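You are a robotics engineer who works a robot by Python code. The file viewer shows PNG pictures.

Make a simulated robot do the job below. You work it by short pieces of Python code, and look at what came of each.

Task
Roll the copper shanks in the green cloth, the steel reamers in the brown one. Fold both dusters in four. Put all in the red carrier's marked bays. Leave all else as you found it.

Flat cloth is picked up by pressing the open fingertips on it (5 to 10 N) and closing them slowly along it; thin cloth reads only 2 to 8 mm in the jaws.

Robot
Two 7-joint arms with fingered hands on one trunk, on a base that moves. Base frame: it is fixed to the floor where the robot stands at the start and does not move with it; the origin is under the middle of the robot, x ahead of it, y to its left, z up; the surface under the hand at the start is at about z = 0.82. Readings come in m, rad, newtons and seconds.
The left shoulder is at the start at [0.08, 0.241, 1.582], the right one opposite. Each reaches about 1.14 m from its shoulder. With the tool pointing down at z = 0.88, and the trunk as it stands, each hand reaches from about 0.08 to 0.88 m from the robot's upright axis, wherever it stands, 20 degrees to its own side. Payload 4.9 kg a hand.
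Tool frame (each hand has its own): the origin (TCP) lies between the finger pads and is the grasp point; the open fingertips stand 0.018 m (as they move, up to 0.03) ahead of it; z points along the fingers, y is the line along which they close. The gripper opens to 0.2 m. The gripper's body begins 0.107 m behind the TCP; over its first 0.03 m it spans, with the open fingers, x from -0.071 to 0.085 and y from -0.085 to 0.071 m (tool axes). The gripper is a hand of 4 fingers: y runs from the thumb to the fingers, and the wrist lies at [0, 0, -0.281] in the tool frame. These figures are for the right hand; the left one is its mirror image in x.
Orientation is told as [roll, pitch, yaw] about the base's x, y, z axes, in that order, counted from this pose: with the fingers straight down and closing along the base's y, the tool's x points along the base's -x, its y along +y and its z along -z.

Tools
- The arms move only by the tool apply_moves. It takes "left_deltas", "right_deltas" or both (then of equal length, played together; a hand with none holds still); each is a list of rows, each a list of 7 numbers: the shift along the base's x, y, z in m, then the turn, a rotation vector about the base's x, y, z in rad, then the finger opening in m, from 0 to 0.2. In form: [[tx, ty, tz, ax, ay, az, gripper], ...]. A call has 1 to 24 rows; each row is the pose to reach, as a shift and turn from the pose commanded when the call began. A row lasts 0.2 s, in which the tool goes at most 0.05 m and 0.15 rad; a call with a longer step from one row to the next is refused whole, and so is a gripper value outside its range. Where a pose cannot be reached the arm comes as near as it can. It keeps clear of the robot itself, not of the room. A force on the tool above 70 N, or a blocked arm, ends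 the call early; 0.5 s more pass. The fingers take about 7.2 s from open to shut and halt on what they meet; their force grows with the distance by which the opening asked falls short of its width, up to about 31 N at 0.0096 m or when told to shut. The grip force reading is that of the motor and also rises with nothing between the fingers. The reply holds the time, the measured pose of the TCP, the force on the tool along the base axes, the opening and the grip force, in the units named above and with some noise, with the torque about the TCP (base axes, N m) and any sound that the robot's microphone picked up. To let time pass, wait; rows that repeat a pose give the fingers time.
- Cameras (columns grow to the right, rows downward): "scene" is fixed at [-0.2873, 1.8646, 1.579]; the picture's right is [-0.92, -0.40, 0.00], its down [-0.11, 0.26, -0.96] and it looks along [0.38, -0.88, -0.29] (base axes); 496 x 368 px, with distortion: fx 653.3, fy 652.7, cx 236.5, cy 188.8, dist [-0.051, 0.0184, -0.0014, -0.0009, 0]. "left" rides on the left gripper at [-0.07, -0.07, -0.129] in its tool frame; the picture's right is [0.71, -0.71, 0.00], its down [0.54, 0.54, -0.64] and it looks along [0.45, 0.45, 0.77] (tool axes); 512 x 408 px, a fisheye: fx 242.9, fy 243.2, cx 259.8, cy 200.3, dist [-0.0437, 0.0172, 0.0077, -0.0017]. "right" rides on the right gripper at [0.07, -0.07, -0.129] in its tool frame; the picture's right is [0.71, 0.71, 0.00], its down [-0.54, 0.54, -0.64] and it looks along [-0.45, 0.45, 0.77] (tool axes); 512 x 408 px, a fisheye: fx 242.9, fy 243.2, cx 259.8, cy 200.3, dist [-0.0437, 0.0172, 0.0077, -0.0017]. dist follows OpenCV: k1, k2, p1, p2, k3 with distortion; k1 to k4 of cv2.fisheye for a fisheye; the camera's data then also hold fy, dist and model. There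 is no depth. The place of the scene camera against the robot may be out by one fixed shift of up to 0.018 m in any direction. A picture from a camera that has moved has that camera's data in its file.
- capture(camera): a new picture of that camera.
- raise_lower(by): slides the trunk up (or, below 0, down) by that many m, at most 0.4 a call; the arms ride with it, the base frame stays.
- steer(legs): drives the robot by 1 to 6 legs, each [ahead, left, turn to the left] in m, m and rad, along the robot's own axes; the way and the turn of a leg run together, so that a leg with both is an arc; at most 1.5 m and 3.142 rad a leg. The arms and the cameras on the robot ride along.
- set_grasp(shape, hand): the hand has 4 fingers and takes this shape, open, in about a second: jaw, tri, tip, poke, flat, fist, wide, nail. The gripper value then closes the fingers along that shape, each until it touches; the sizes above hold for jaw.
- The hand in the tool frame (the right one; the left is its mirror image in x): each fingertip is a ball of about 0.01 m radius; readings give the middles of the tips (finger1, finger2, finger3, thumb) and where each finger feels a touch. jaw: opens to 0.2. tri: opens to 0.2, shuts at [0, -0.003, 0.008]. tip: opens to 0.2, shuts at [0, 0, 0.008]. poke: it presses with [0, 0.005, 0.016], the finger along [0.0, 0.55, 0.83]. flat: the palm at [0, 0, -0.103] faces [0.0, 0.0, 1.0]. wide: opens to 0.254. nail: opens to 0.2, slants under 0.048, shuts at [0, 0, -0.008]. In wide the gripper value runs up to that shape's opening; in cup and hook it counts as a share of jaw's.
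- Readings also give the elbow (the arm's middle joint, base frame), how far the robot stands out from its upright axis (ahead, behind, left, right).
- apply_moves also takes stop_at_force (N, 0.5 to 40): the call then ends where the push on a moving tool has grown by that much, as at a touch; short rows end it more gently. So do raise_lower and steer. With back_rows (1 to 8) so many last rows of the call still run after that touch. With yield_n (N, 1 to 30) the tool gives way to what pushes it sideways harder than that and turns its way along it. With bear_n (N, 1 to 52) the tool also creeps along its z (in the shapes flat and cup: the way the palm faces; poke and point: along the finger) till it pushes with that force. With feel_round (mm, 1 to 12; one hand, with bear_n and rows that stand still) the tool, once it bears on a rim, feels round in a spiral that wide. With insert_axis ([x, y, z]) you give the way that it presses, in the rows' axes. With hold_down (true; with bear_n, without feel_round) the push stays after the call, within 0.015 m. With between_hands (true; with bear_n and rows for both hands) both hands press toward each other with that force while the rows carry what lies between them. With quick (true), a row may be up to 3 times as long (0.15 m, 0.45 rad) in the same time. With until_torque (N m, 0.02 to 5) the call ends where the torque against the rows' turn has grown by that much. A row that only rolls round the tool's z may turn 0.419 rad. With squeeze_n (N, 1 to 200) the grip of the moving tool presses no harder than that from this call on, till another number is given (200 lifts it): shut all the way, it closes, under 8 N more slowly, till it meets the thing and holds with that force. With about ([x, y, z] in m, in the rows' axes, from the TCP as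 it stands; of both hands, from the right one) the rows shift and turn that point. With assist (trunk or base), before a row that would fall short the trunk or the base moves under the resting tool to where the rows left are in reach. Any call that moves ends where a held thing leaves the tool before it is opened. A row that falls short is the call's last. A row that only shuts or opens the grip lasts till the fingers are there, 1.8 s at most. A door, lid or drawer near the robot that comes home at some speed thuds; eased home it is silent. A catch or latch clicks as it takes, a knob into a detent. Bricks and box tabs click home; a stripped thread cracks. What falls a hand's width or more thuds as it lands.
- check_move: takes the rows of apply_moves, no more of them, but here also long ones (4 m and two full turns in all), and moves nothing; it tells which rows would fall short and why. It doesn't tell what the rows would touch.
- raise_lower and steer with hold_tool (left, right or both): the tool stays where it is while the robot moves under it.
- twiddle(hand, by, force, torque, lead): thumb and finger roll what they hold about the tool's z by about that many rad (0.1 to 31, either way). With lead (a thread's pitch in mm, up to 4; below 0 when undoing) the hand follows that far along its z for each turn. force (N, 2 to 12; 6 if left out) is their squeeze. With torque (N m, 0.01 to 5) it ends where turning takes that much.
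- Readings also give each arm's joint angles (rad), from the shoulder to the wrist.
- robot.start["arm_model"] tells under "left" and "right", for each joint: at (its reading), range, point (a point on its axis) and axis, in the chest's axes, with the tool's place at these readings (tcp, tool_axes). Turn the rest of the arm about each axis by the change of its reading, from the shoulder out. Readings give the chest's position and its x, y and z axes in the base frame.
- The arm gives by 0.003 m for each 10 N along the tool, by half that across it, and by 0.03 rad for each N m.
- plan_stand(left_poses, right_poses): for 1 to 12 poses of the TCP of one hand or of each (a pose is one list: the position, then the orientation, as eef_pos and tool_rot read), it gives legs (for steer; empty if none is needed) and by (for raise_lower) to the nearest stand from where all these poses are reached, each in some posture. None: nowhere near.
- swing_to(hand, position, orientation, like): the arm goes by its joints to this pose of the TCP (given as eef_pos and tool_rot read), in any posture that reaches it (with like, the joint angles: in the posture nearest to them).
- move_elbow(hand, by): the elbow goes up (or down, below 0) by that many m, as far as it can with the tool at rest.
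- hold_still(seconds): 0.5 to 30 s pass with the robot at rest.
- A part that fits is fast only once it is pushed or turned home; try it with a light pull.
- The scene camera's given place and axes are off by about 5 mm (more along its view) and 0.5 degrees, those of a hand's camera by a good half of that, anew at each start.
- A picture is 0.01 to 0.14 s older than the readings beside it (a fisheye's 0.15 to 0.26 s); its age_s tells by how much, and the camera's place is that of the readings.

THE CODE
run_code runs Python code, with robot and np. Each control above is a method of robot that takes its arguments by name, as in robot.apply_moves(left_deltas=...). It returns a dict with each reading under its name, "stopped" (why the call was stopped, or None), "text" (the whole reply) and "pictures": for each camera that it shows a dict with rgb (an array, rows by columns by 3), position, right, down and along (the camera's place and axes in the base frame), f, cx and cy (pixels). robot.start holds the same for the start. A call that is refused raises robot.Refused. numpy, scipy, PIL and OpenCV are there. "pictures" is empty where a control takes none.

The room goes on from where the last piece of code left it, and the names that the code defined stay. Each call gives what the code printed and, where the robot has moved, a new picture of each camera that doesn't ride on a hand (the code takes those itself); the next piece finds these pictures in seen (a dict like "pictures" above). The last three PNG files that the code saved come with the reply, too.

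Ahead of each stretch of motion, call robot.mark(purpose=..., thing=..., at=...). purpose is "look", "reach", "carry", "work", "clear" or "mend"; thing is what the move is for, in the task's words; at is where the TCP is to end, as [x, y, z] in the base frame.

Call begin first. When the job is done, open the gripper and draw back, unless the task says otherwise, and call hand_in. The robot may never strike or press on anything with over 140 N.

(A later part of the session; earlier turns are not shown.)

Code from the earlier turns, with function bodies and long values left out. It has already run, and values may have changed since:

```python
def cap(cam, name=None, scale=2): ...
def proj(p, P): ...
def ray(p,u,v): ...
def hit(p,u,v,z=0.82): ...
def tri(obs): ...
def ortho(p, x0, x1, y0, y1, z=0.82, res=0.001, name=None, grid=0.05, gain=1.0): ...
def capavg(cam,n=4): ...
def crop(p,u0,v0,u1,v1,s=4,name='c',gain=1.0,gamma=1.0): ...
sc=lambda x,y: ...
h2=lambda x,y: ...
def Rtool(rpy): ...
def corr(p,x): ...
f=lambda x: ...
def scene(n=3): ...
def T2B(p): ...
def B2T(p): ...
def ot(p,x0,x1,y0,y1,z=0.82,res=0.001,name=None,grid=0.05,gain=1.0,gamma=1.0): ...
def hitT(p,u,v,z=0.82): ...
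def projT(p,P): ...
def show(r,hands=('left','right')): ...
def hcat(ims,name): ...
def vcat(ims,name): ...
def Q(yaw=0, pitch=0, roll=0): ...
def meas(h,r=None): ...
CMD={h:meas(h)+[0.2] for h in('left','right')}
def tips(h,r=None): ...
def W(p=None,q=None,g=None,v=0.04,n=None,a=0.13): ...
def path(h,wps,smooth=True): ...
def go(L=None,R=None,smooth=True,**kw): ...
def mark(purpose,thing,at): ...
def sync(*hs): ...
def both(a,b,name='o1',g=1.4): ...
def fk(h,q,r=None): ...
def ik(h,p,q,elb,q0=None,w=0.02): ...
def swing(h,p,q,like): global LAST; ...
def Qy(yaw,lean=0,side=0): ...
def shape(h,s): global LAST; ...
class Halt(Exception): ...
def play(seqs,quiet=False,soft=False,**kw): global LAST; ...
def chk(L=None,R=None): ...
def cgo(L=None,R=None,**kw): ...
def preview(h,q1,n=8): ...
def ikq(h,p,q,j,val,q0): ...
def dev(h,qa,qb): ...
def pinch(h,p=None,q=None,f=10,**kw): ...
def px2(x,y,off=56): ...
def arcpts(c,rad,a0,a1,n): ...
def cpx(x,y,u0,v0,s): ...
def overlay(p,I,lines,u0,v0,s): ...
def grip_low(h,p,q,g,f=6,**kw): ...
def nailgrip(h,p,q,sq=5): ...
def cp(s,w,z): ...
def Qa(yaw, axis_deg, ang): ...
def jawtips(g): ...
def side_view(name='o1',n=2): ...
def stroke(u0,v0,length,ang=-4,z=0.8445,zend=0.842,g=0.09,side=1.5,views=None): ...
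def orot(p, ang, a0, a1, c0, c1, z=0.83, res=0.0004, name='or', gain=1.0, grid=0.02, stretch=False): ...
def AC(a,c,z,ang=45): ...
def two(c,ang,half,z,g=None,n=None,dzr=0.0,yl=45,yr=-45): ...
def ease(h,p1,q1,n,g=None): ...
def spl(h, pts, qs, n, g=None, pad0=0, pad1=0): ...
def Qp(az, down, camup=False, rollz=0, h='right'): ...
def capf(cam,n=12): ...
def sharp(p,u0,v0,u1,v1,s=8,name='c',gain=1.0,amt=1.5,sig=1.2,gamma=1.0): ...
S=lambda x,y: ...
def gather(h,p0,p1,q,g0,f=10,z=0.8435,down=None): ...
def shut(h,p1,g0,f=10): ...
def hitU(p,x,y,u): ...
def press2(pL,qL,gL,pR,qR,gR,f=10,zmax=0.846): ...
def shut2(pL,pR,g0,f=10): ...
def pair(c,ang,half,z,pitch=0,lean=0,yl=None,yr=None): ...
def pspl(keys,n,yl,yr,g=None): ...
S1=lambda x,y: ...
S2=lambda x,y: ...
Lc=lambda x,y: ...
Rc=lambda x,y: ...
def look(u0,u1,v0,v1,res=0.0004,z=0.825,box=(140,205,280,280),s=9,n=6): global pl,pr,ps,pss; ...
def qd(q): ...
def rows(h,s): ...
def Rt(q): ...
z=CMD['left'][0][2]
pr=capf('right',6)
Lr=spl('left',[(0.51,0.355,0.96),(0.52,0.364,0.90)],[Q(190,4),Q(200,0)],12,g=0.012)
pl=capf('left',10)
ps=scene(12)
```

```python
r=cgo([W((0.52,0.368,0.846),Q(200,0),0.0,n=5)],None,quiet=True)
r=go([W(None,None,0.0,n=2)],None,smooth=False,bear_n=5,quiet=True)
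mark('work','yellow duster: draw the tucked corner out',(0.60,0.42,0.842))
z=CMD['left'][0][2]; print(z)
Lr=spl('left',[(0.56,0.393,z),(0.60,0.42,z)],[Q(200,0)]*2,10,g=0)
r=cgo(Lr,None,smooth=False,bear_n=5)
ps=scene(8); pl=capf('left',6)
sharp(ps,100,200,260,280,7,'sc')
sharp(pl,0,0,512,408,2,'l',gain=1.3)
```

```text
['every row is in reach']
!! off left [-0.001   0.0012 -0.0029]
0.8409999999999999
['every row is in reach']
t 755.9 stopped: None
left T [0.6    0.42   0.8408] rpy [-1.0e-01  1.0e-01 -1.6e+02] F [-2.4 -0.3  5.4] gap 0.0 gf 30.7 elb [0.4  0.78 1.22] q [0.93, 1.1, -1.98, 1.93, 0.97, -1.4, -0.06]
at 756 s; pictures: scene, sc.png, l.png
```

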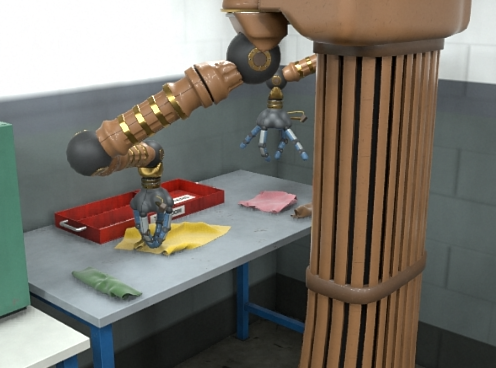

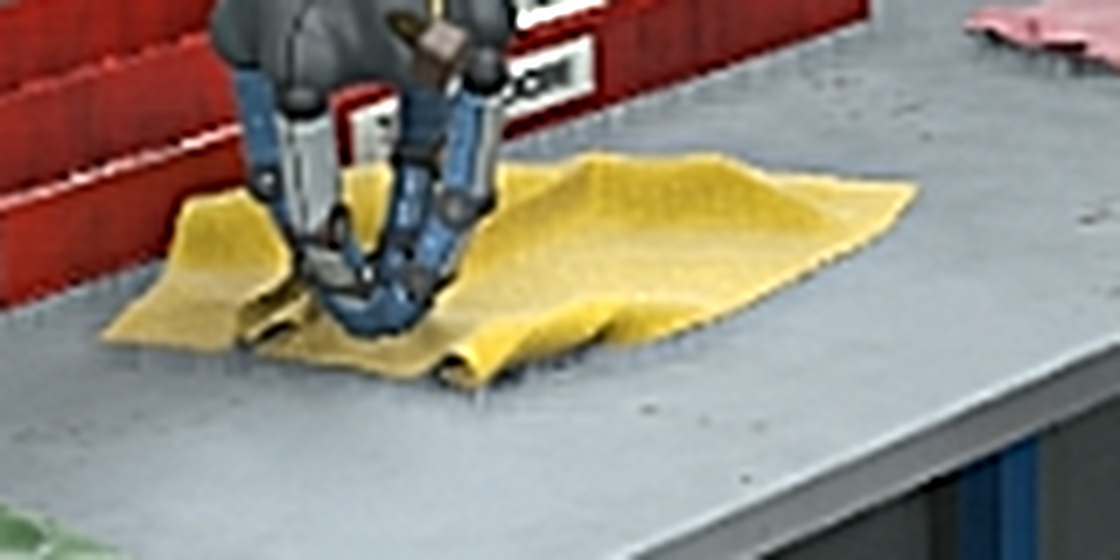

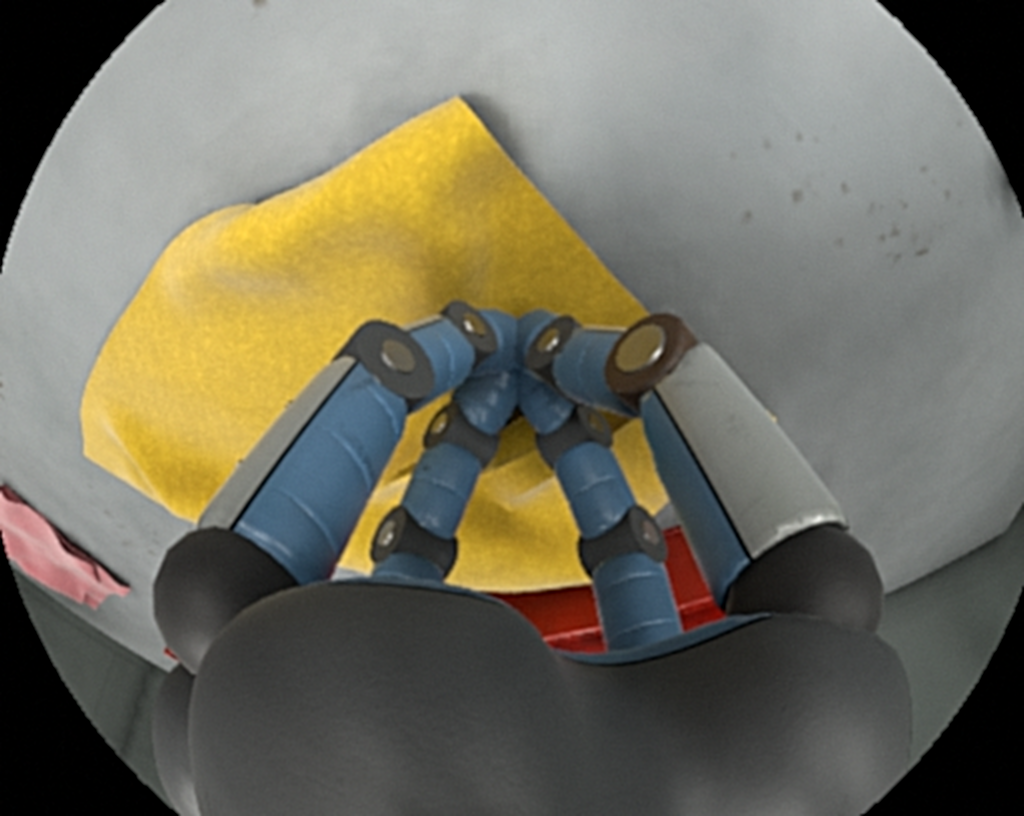

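```python
z=CMD['left'][0][2]
mark('work','yellow duster: let the tucked corner drop open over the table edge',(0.374,0.39,0.841))
Lr=spl('left',[(0.52,0.412,z),(0.44,0.40,z),(0.374,0.39,z)],[Q(196,0),Q(190,0),Q(185,0)],16,g=0)
r=cgo(Lr,None,smooth=False,bear_n=5)
ps=scene(8); pl=capf('left',6)
sharp(ps,110,200,270,300,7,'sc')
sharp(pl,0,0,512,408,2,'l',gain=1.3)
```

```text
['every row is in reach']
t 759.4 stopped: None
left T [0.3751 0.3903 0.8407] rpy [0.00e+00 1.00e-01 1.85e+02] F [1.4 0.9 6. ] gap 0.0 gf 30.4 elb [0.35 0.8  1.19] q [1.05, 1.07, -2.38, 2.37, 0.65, -1.47, 0.11]
at 759 s; pictures: scene, sc.png, l.png
```

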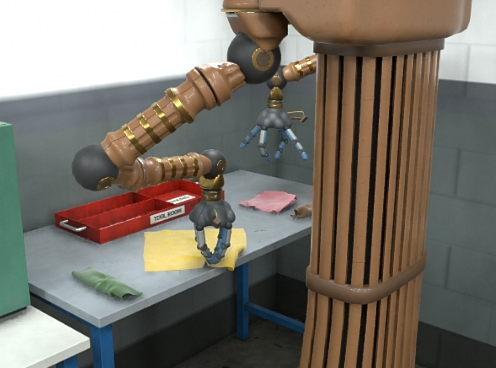

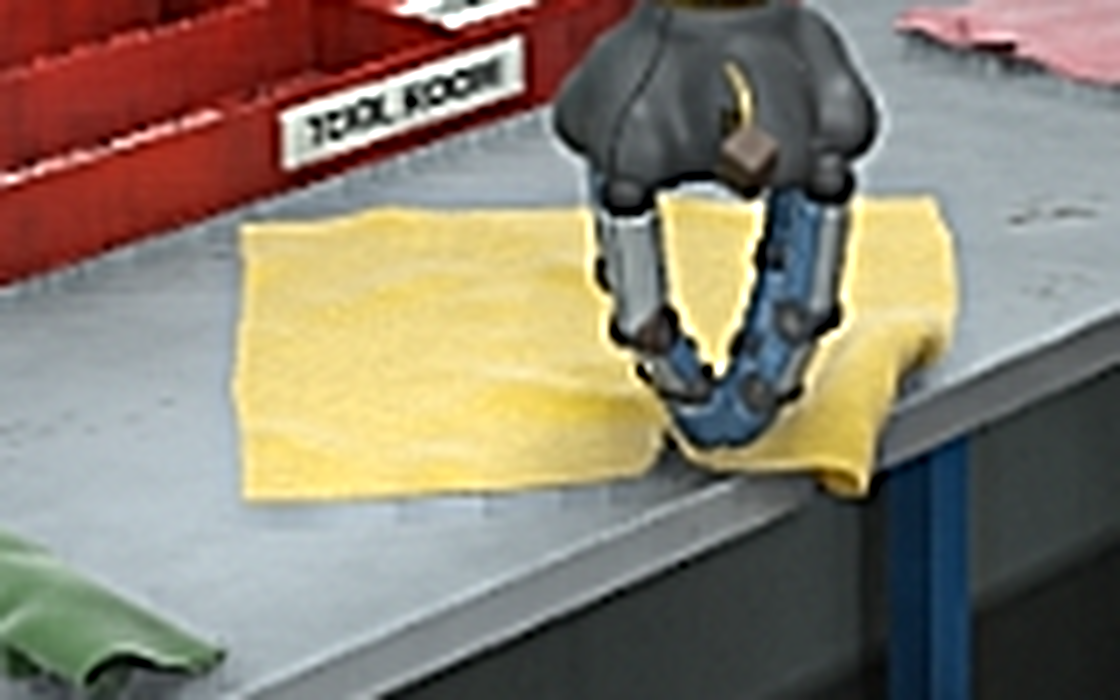

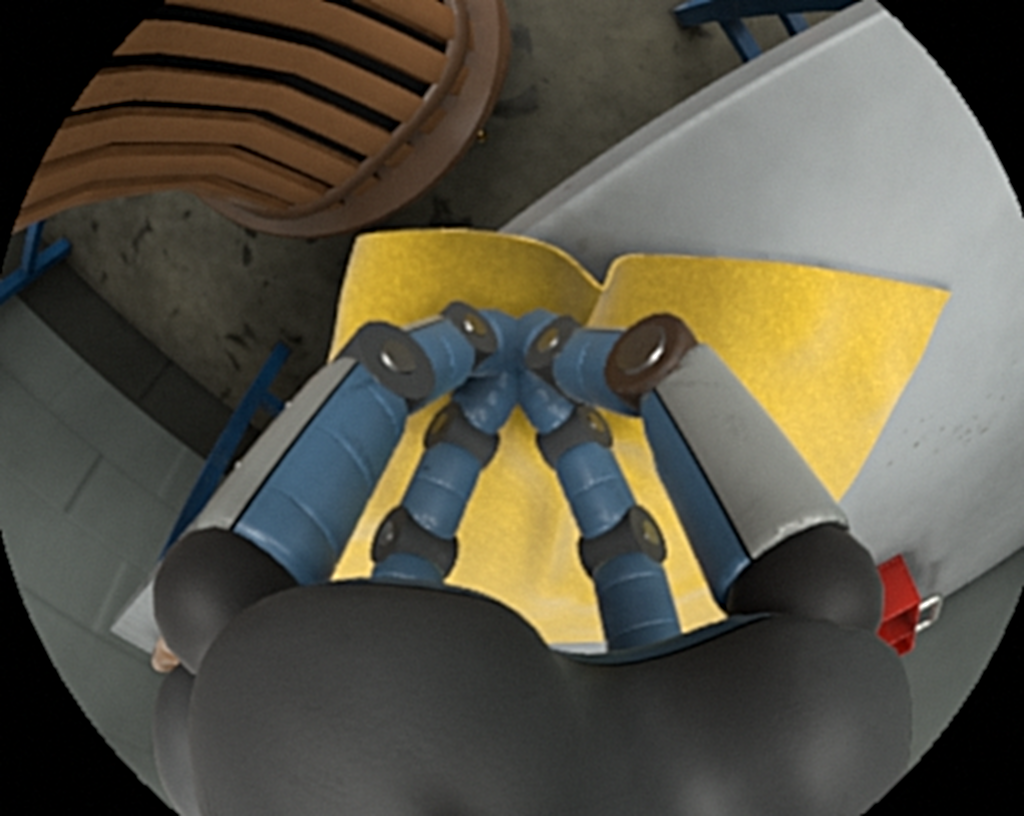

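```python
for nm,(x,y) in dict(D=(240,225),C=(245,500),A=(935,198),mDA=(560,208),mDC=(235,380),Bf=(865,495),Bt=(820,478)).items():
    print(nm,hitT(ps,110+x/7,200+y/7,0.822).round(3))
print(hitT(pl,948/2,292/2,0.822).round(3), hitT(pl,358/2,236/2,0.822).round(3), hitT(pl,500/2,233/2,0.8205).round(3),hitT(pl,840/2,500/2,0.822).round(3))
ps=scene(14)
sharp(ps,205,245,255,280,18,'sc')
```

```text
D [0.714 0.354 0.822]
C [0.475 0.563 0.822]
A [0.492 0.111 0.822]
mDA [0.617 0.239 0.822]
mDC [0.573 0.482 0.822]
Bf [0.29  0.394 0.822]
Bt [0.315 0.394 0.822]
[0.469 0.565 0.822] [0.305 0.378 0.822] [0.337 0.413 0.82 ] [0.58  0.473 0.822]
at 759 s; pictures: sc.png
```

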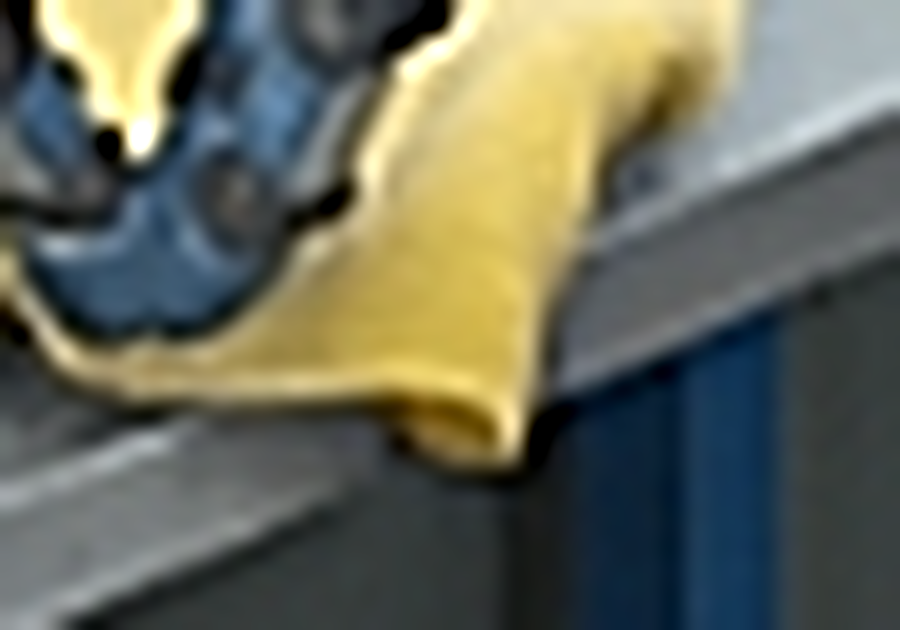

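```python
mark('reach','yellow duster: two adjacent corners',(0.678,0.352,0.845))
r=shape('right','jaw')
Lr=spl('left',[(0.378,0.395,0.875),(0.43,0.47,0.925),(0.475,0.528,0.905)],[Q(188,0),Q(210,0),Q(229,0)],26,g=0.045)
Rr=spl('right',[(0.63,0.05,1.01),(0.665,0.27,0.97),(0.676,0.352,0.915)],[Q(15,0,0),Q(38,0),Q(48,0)],26,g=0.045)
r=cgo(Lr,Rr,smooth=False)
pl=capf('left',8); pr=capf('right',8)
a=ot(pl,0.40,0.58,0.44,0.62,0.822,0.00025,grid=0.02,gain=1.4); b=ot(pr,0.59,0.77,0.27,0.45,0.822,0.00025,grid=0.02,gain=1.5)
hcat([a,b],'o1')
ps=scene(4); sharp(ps,110,170,270,290,6,'sc')
```

```text
['every row is in reach']
t 768.0 stopped: None
left T [0.474  0.528  0.9029] rpy [   0.4    0.  -131.4] F [-0.9  0.3 -0.6] gap 0.0452 gf 0.0 elb [0.24 0.87 1.23] q [1.4, 1.14, -2.11, 2.34, 0.89, -1.52, 0.35]
right T [0.6766 0.3509 0.9163] rpy [ 0.1  0.  48. ] F [-0.7  0.9  0. ] gap 0.0444 gf 0.2 elb [ 0.58 -0.03  1.35] q [0.16, 1.41, -1.93, 1.54, 1.41, -1.21, -0.97]
at 768 s; pictures: scene, o1.png, sc.png
```

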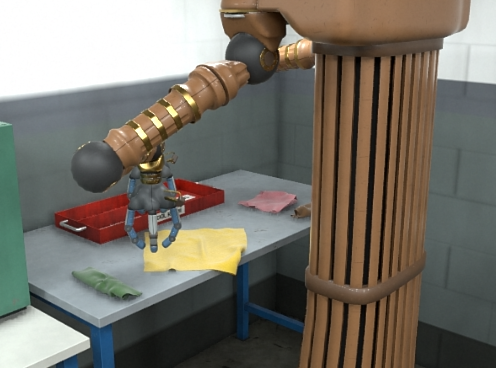

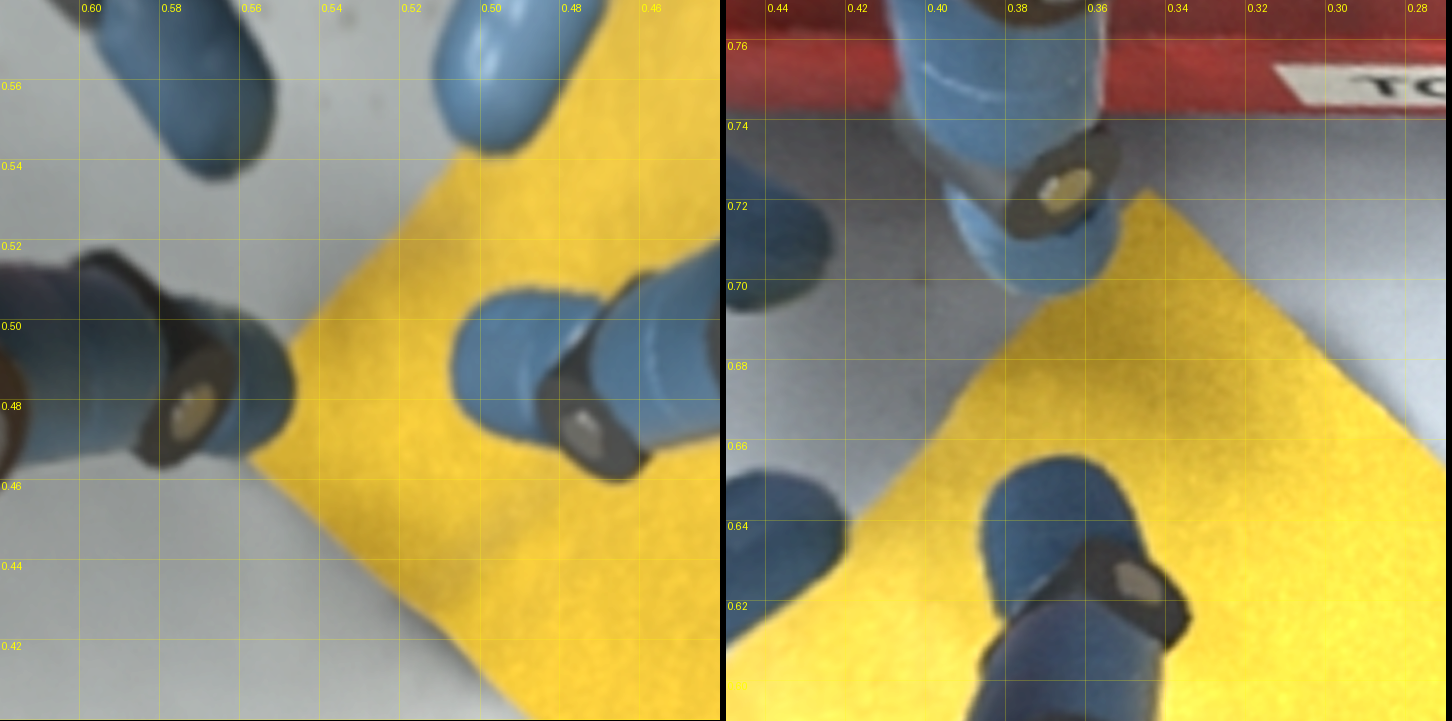

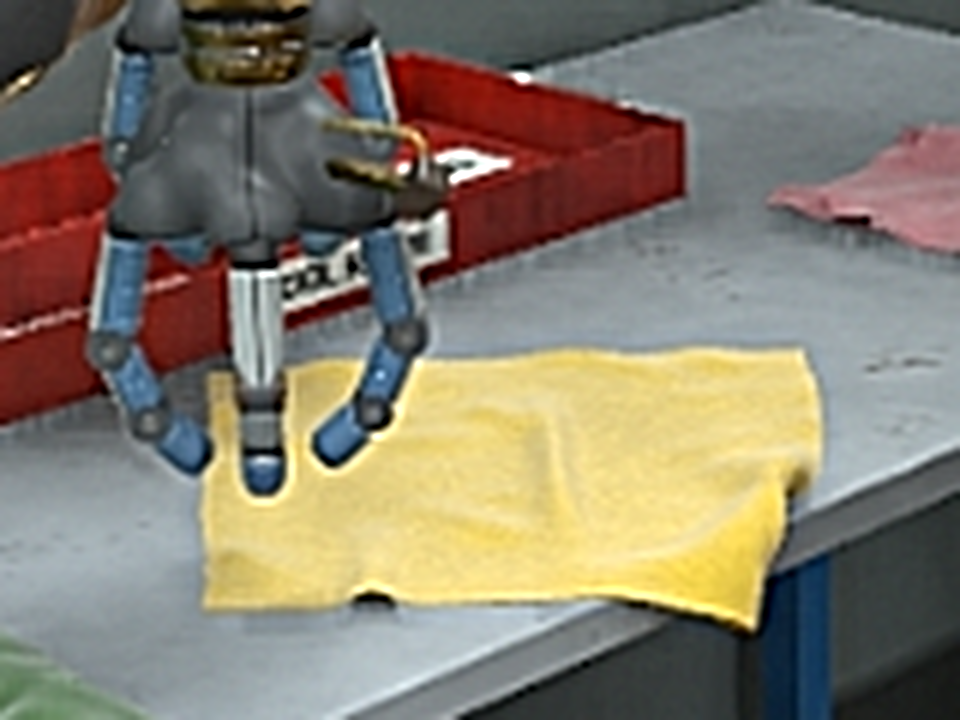

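```python
mark('reach','yellow duster: left corner',(0.469,0.526,0.84))
r=gather('left',(0.4687,0.5264),(0.455,0.538),Q(231,0),0.045,f=9)
pl=capf('left',6); pr=capf('right',8)
a=ot(pl,0.38,0.56,0.44,0.62,0.822,0.00025,grid=0.02,gain=1.4); b=ot(pr,0.59,0.77,0.27,0.45,0.822,0.00025,grid=0.02,gain=1.5)
hcat([a,b],'o1')
ps=scene(4); sharp(ps,110,200,270,300,6,'sc')
```

```text
['every row is in reach']
pressed [0.4681 0.5263 0.8396] [-0.9  1.3  9.8] [None, None, None, [0.0016, -0.0341, 0.0194]]
t 773.2 stopped: None
left T [0.4543 0.5372 0.8409] rpy [   0.5   -0.2 -129.3] F [0.9 0.5 8.9] gap 0.002 gf 30.9 elb [0.22 0.87 1.21] q [1.46, 1.1, -2.24, 2.26, 0.78, -1.42, 0.34]
[[0.449 0.523 0.833]
 [0.462 0.529 0.835]
 [0.461 0.542 0.834]
 [0.448 0.542 0.833]]
at 773 s; pictures: scene, o1.png, sc.png
```

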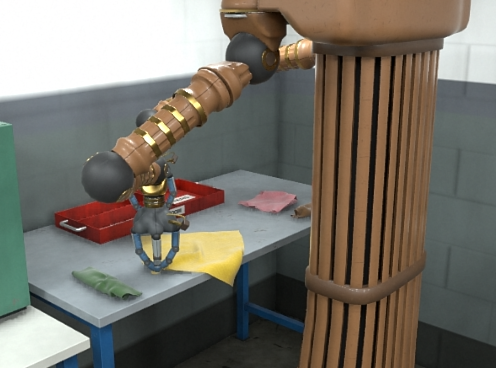

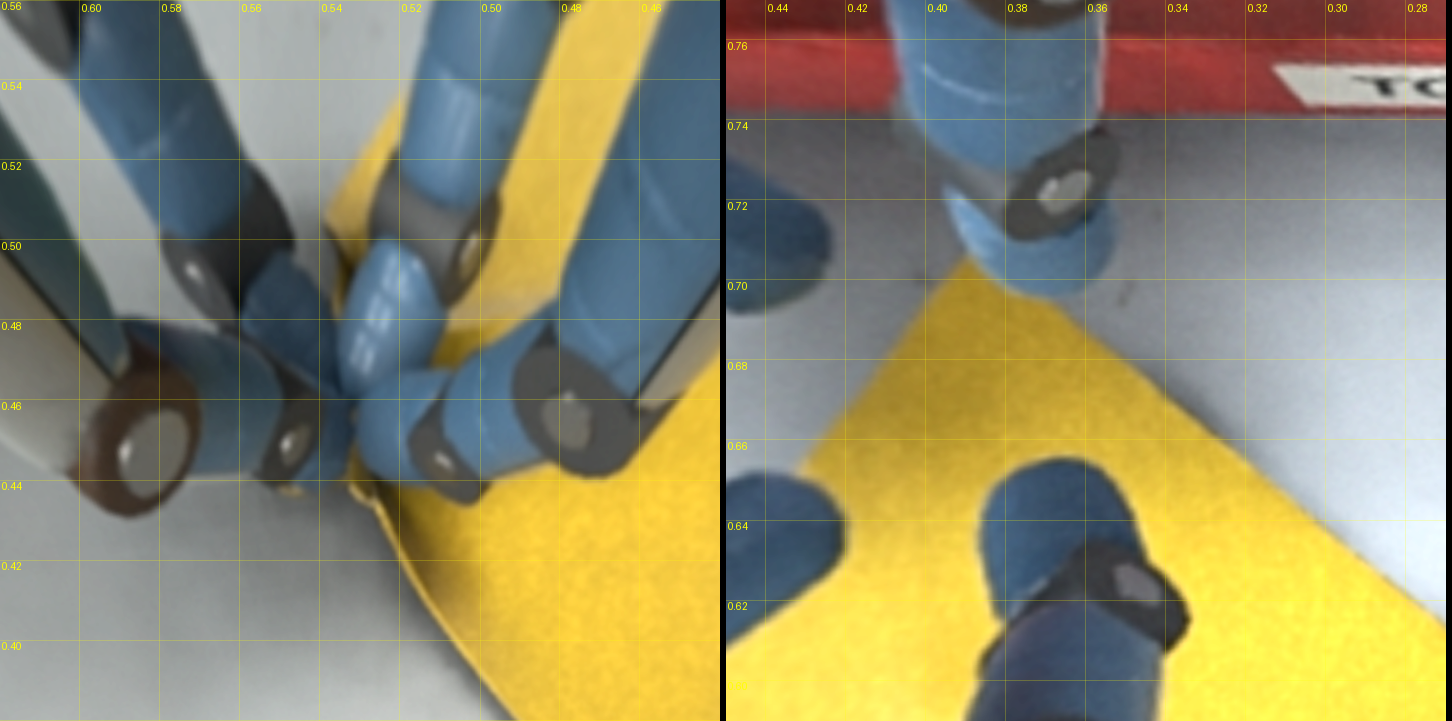

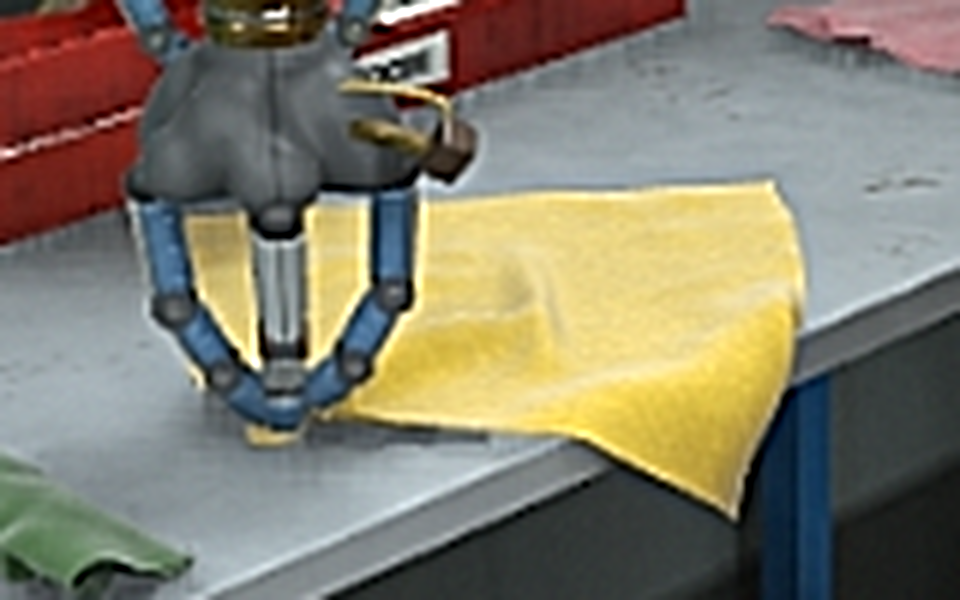

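```python
mark('reach','yellow duster: far corner',(0.675,0.382,0.84))
r=cgo(None,[W((0.674,0.382,0.875),Q(52,0),0.045,n=4)],quiet=True)
r=gather('right',(0.675,0.3824),(0.664,0.390),Q(52,0),0.045,f=9)
pl=capf('left',3); pr=capf('right',3)
a=sharp(pl,150,60,400,300,3,'l',gain=1.4); b=sharp(pr,120,60,370,300,3,'r',gain=1.6)
```

```text
['every row is in reach']
['every row is in reach']
pressed [0.675  0.3811 0.8408] [-0.5  0.8  2.4] None
t 779.7 stopped: None
right T [0.6643 0.3908 0.8428] rpy [ 0.3  0.  52.3] F [ 0.1 -0.2  7.3] gap 0.0 gf 31.1 elb [0.57 0.02 1.3 ] q [0.04, 1.3, -1.96, 1.37, 1.36, -1.14, -1.06]
[[0.657 0.385 0.834]
 [0.657 0.398 0.836]
 [0.67  0.4   0.831]
 [0.671 0.386 0.832]]
at 780 s; pictures: scene, l.png, r.png
```

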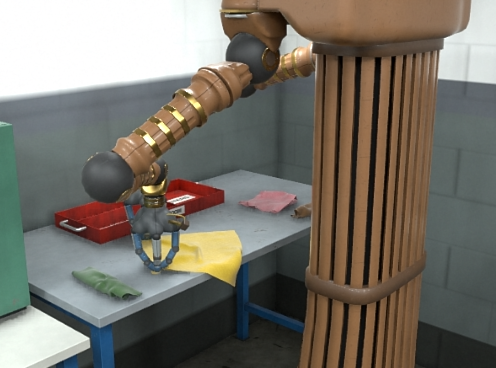

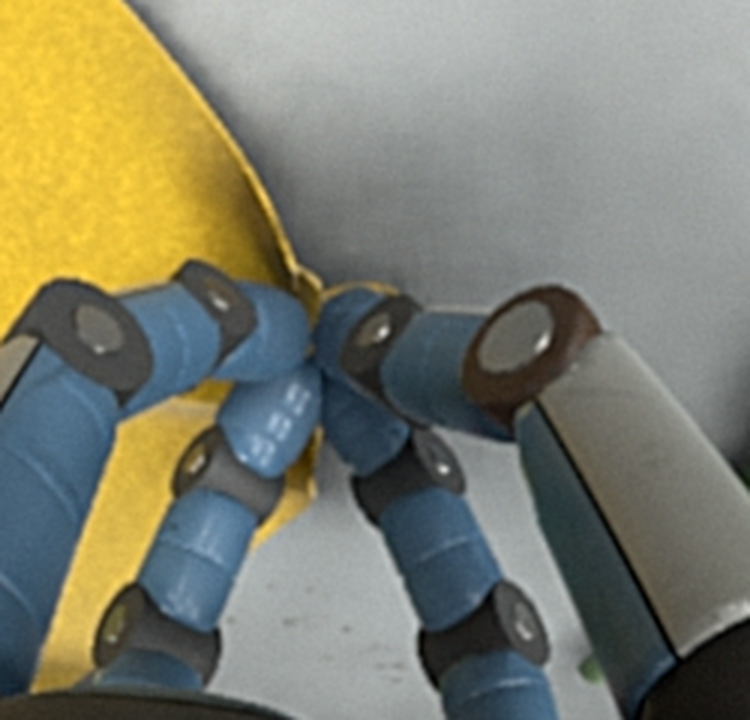

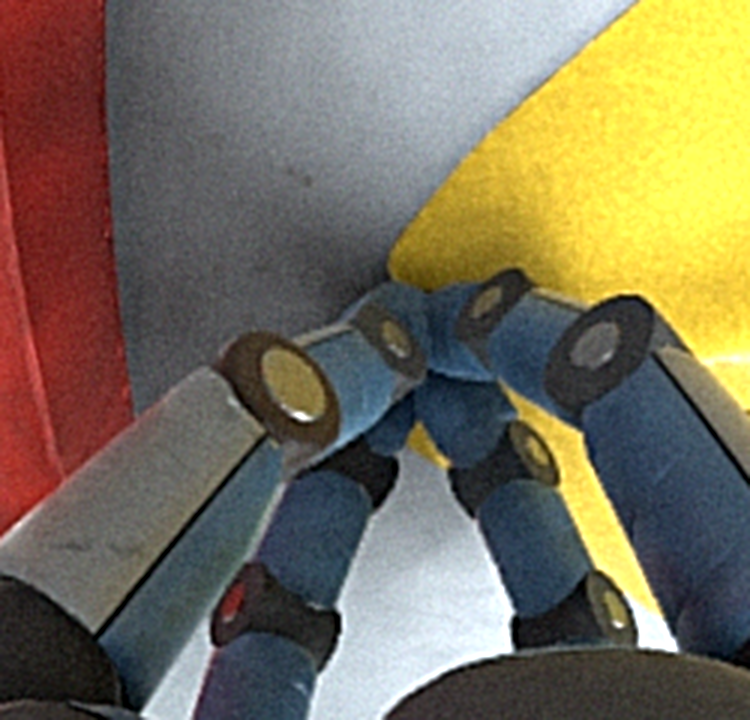

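```python
mark('work','yellow duster: lift it by two corners',(0.69,0.435,1.165))
r=cgo([W((0.454,0.537,0.86),None,0,n=2),W((0.468,0.53,0.93),Q(226,0),0,n=4)],[W((0.664,0.39,0.86),None,0,n=2),W((0.662,0.357,0.93),Q(47,0),0,n=4)])
ps=scene(2); sharp(ps,110,180,270,300,6,'sc')
pl=capf('left',2); pr=capf('right',2)
a=sharp(pl,150,60,400,300,3,'l',gain=1.4); b=sharp(pr,120,60,370,300,3,'r',gain=1.6)
```

```text
['every row is in reach']
t 781.4 stopped: None
left T [0.4688 0.5303 0.9311] rpy [-2.000e-01  1.000e-01 -1.338e+02] F [ 0.1  0.6 -1.1] gap 0.002 gf 31.1 elb [0.25 0.88 1.25] q [1.39, 1.18, -2.06, 2.39, 0.95, -1.55, 0.34]
right T [0.662  0.3559 0.9299] rpy [ 0.   0.1 46.9] F [ 0.8  0.7 -0.5] gap 0.0 gf 7.3 elb [ 0.58 -0.03  1.35] q [0.16, 1.42, -1.91, 1.58, 1.4, -1.24, -0.92]
at 782 s; pictures: scene, sc.png, l.png, r.png
```

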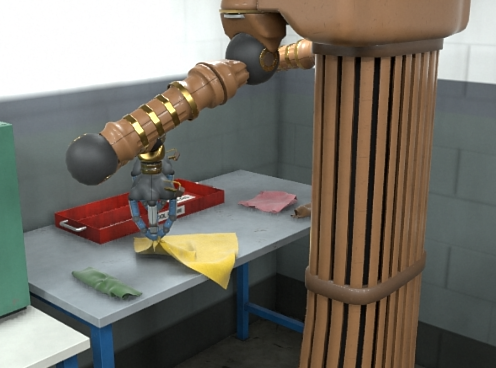

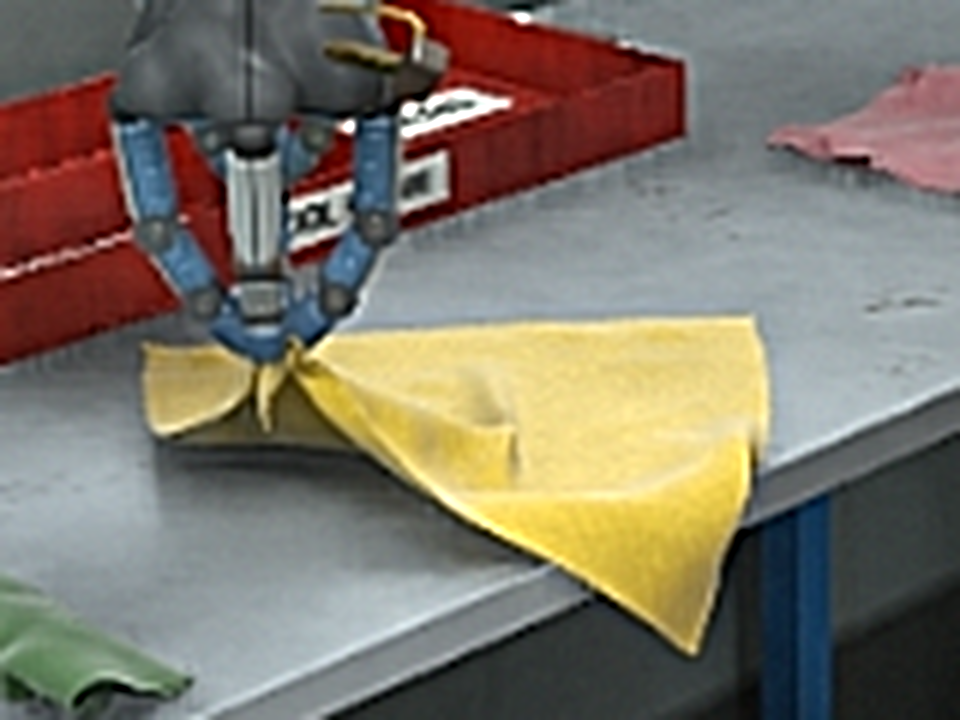

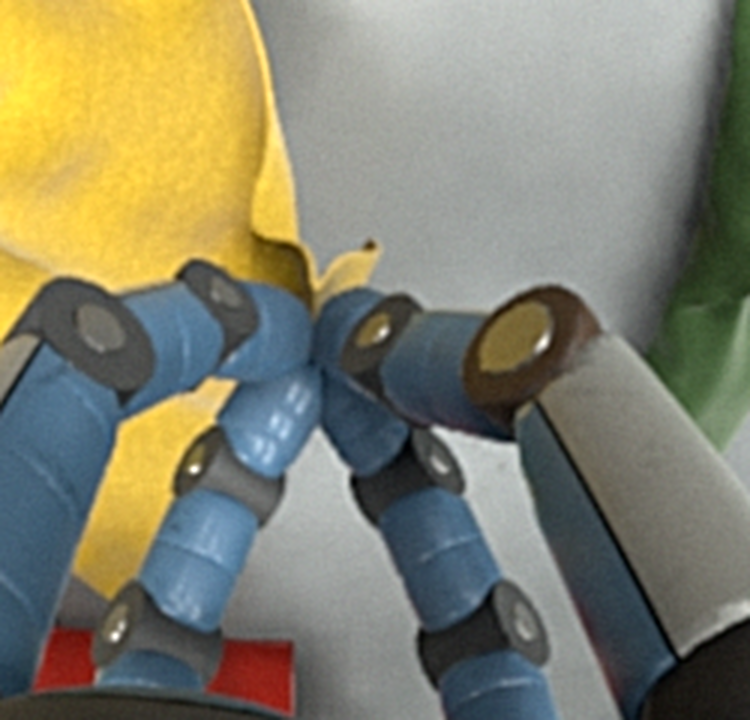

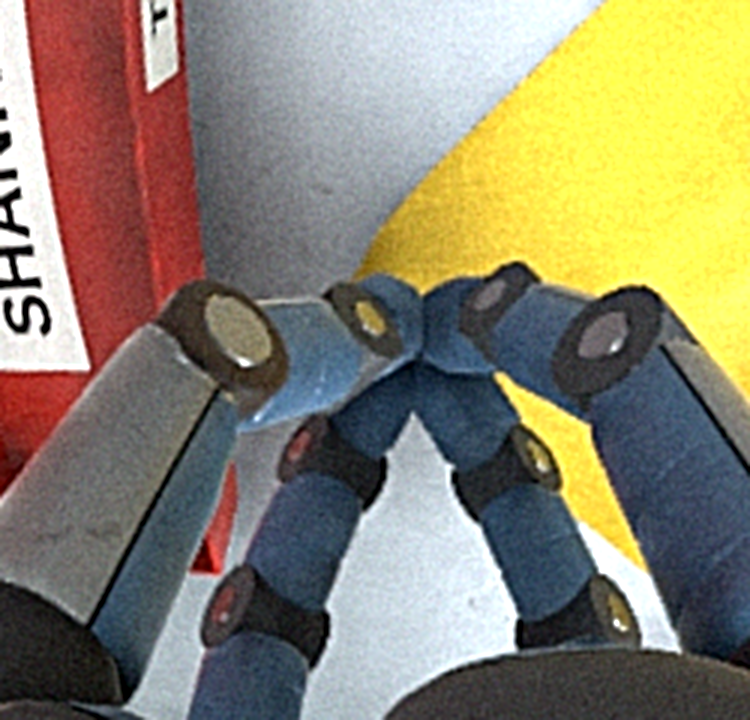

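```python
mark('mend','yellow duster: far corner again',(0.66,0.385,0.84))
r=cgo([W((0.47,0.528,0.885),None,0,n=10)],[W((0.665,0.372,0.905),Q(52,0),0.052,n=10)],smooth=True)
pr=capf('right',8)
ot(pr,0.57,0.77,0.28,0.48,0.822,0.00025,name='o1',grid=0.02,gain=1.5)
sharp(pr,120,60,370,300,3,'r',gain=1.6)
ps=scene(3); sharp(ps,110,200,270,300,6,'sc')
```

```text
['every row is in reach']
t 784.5 stopped: None
left T [0.4698 0.5283 0.8859] rpy [  -0.2    0.  -133.7] F [-0.5  0.8  0.1] gap 0.002 gf 30.9 elb [0.25 0.87 1.23] q [1.39, 1.14, -2.14, 2.31, 0.87, -1.49, 0.32]
right T [0.6649 0.3714 0.9051] rpy [-0.3  0.1 52. ] F [-0.3 -0.6  0.9] gap 0.0525 gf 0.1 elb [ 0.58 -0.01  1.34] q [0.12, 1.39, -1.93, 1.51, 1.39, -1.21, -1.01]
at 786 s; pictures: scene, o1.png, r.png, sc.png
```

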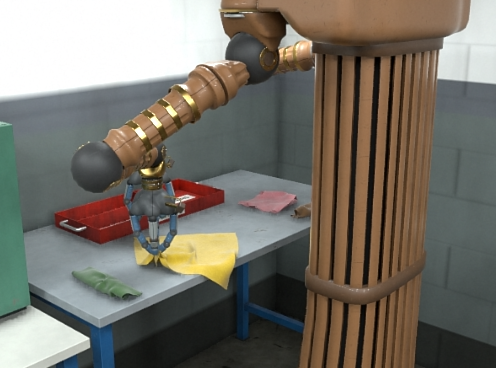

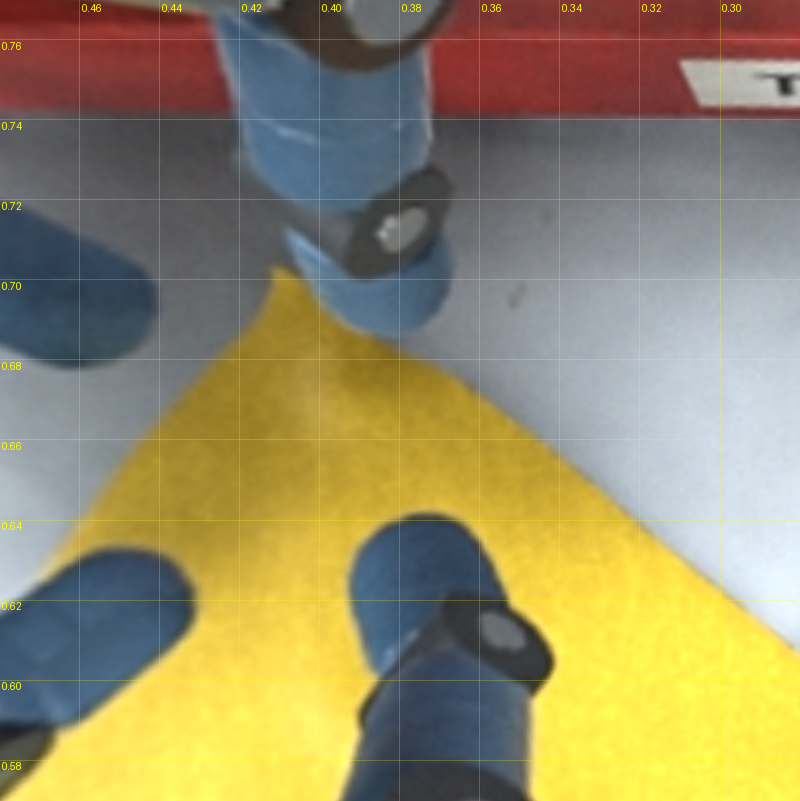

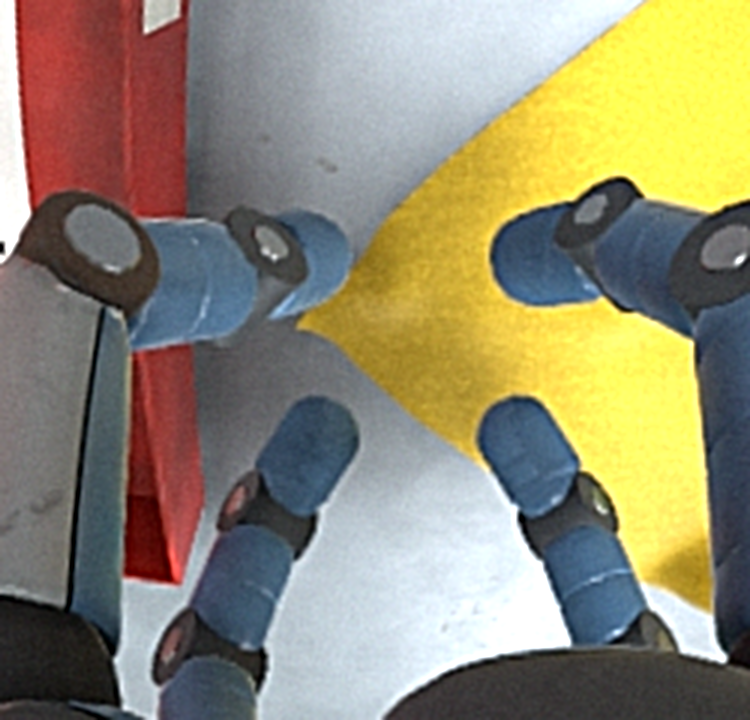

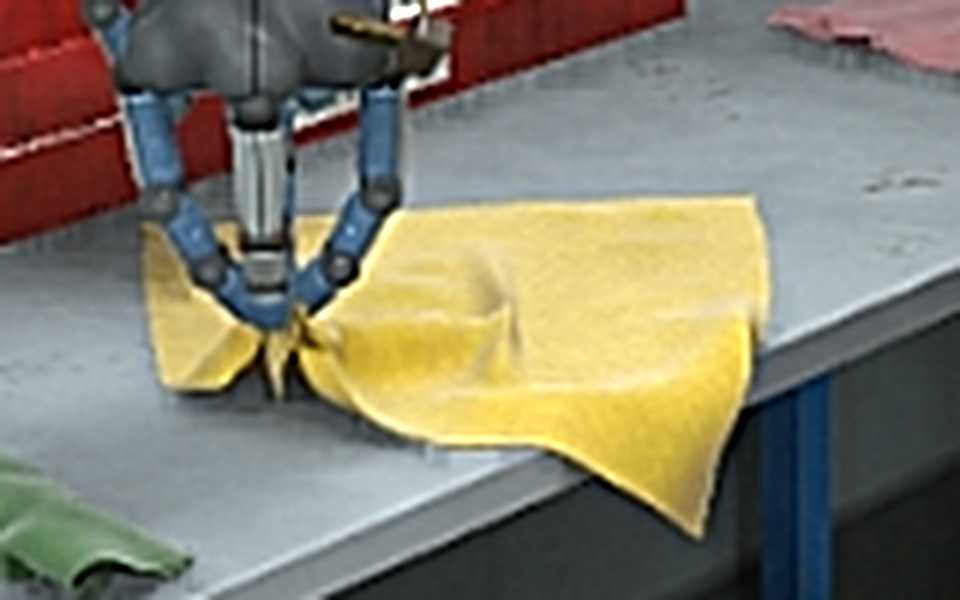

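```python
r=cgo(None,[W((0.654,0.396,0.865),Q(49,0),0.046,n=4)],quiet=True)
r=gather('right',(0.654,0.396),(0.654,0.396),Q(49,0),0.046,f=11)
r=cgo([W((0.468,0.53,0.895),None,0,n=2),W((0.468,0.53,0.92),None,0,n=3)],[W((0.654,0.396,0.86),None,0,n=2),W((0.66,0.372,0.92),Q(47,0),0,n=3)])
ps=scene(2); sharp(ps,110,180,270,300,6,'sc')
pr=capf('right',2)
b=sharp(pr,120,60,370,300,3,'r',gain=1.6)
```

```text
['every row is in reach']
['every row is in reach']
pressed [0.6541 0.3951 0.84  ] [0.2 1.  6.9] [None, None, None, [-0.0024, -0.034, 0.02]]
t 796.4 stopped: None
right T [0.6543 0.3958 0.84  ] rpy [-0.4  0.2 49. ] F [-0.   1.1  8. ] gap 0.0052 gf 31.3 elb [0.56 0.03 1.3 ] q [0.03, 1.29, -1.95, 1.38, 1.33, -1.16, -0.97]
[[0.65  0.385 0.833]
 [0.648 0.404 0.833]
 [0.661 0.407 0.833]
 [0.662 0.388 0.833]]
['every row is in reach']
t 798.0 stopped: None
left T [0.4683 0.531  0.9203] rpy [  -0.2    0.  -133.7] F [-1.   1.5 -0.3] gap 0.002 gf 30.9 elb [0.25 0.88 1.24] q [1.4, 1.17, -2.09, 2.37, 0.93, -1.54, 0.33]
right T [0.6592 0.3726 0.9195] rpy [ 0.2  0.  46.8] F [-1.3  0.5 -1.4] gap 0.0052 gf 30.7 elb [ 0.58 -0.01  1.34] q [0.13, 1.39, -1.9, 1.55, 1.39, -1.24, -0.91]
at 799 s; pictures: scene, sc.png, r.png
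```

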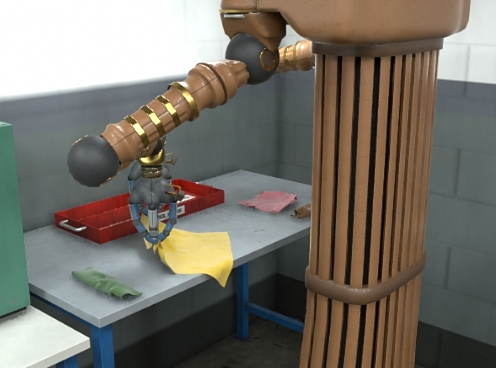

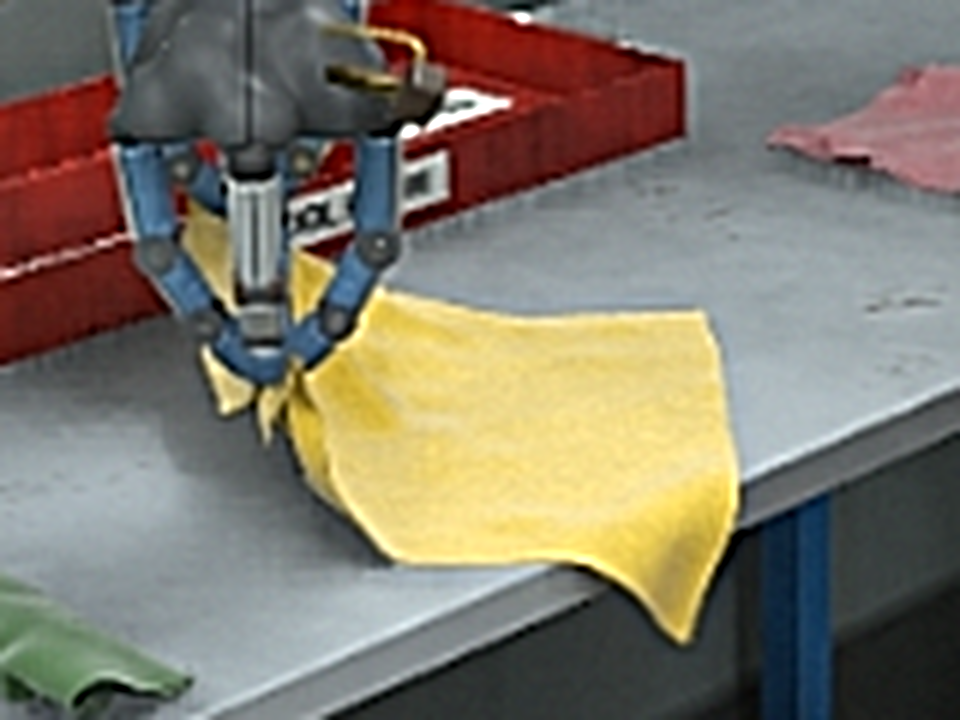

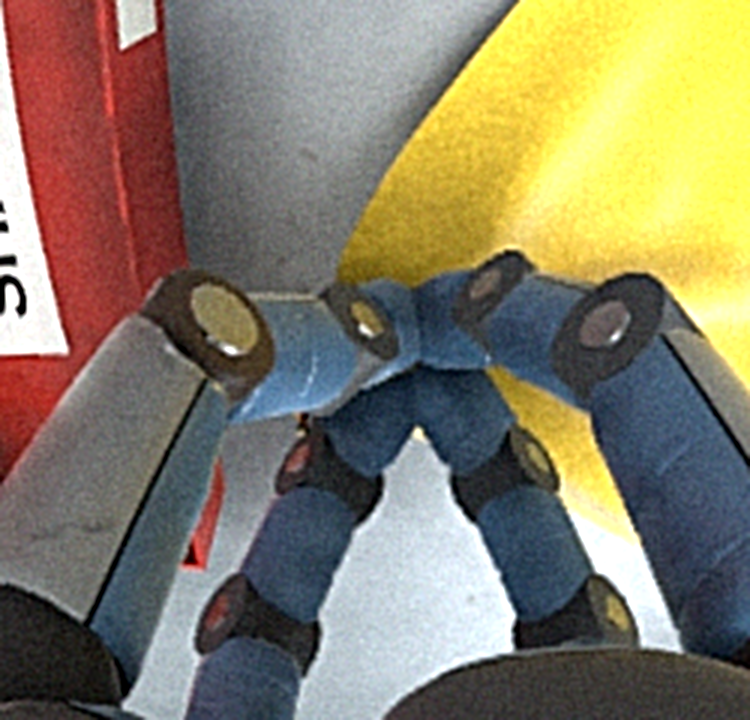

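```python
mark('work','yellow duster: lift it by two corners',(0.68,0.415,1.16))
keys=[((0.565,0.40),128,0.125,1.03,0,0),((0.60,0.33),106,0.126,1.135,0,0),((0.68,0.29),90,0.127,1.16,0,0)]
Lr,Rr=pspl(keys,20,87,-92,g=0)
r=cgo(Lr,Rr,smooth=False)
ps=scene(2)
sharp(ps,80,90,260,270,5,'sc')
```

```text
['every row is in reach']
t 803.8 stopped: None
left T [0.6804 0.4171 1.1608] rpy [ -0.3   0.  177. ] F [-2.   0.2 -0.3] gap 0.002 gf 30.6 elb [0.48 0.78 1.39] q [0.8, 1.46, -1.47, 1.99, 1.51, -1.71, -0.44]
right T [0.6792 0.1634 1.1584] rpy [-0.1 -0.1 -1.9] F [-1.3  1.5 -1.1] gap 0.0052 gf 30.9 elb [ 0.52 -0.22  1.49] q [0.62, 1.69, -1.65, 1.94, 1.65, -1.45, -0.23]
at 804 s; pictures: scene, sc.png
```

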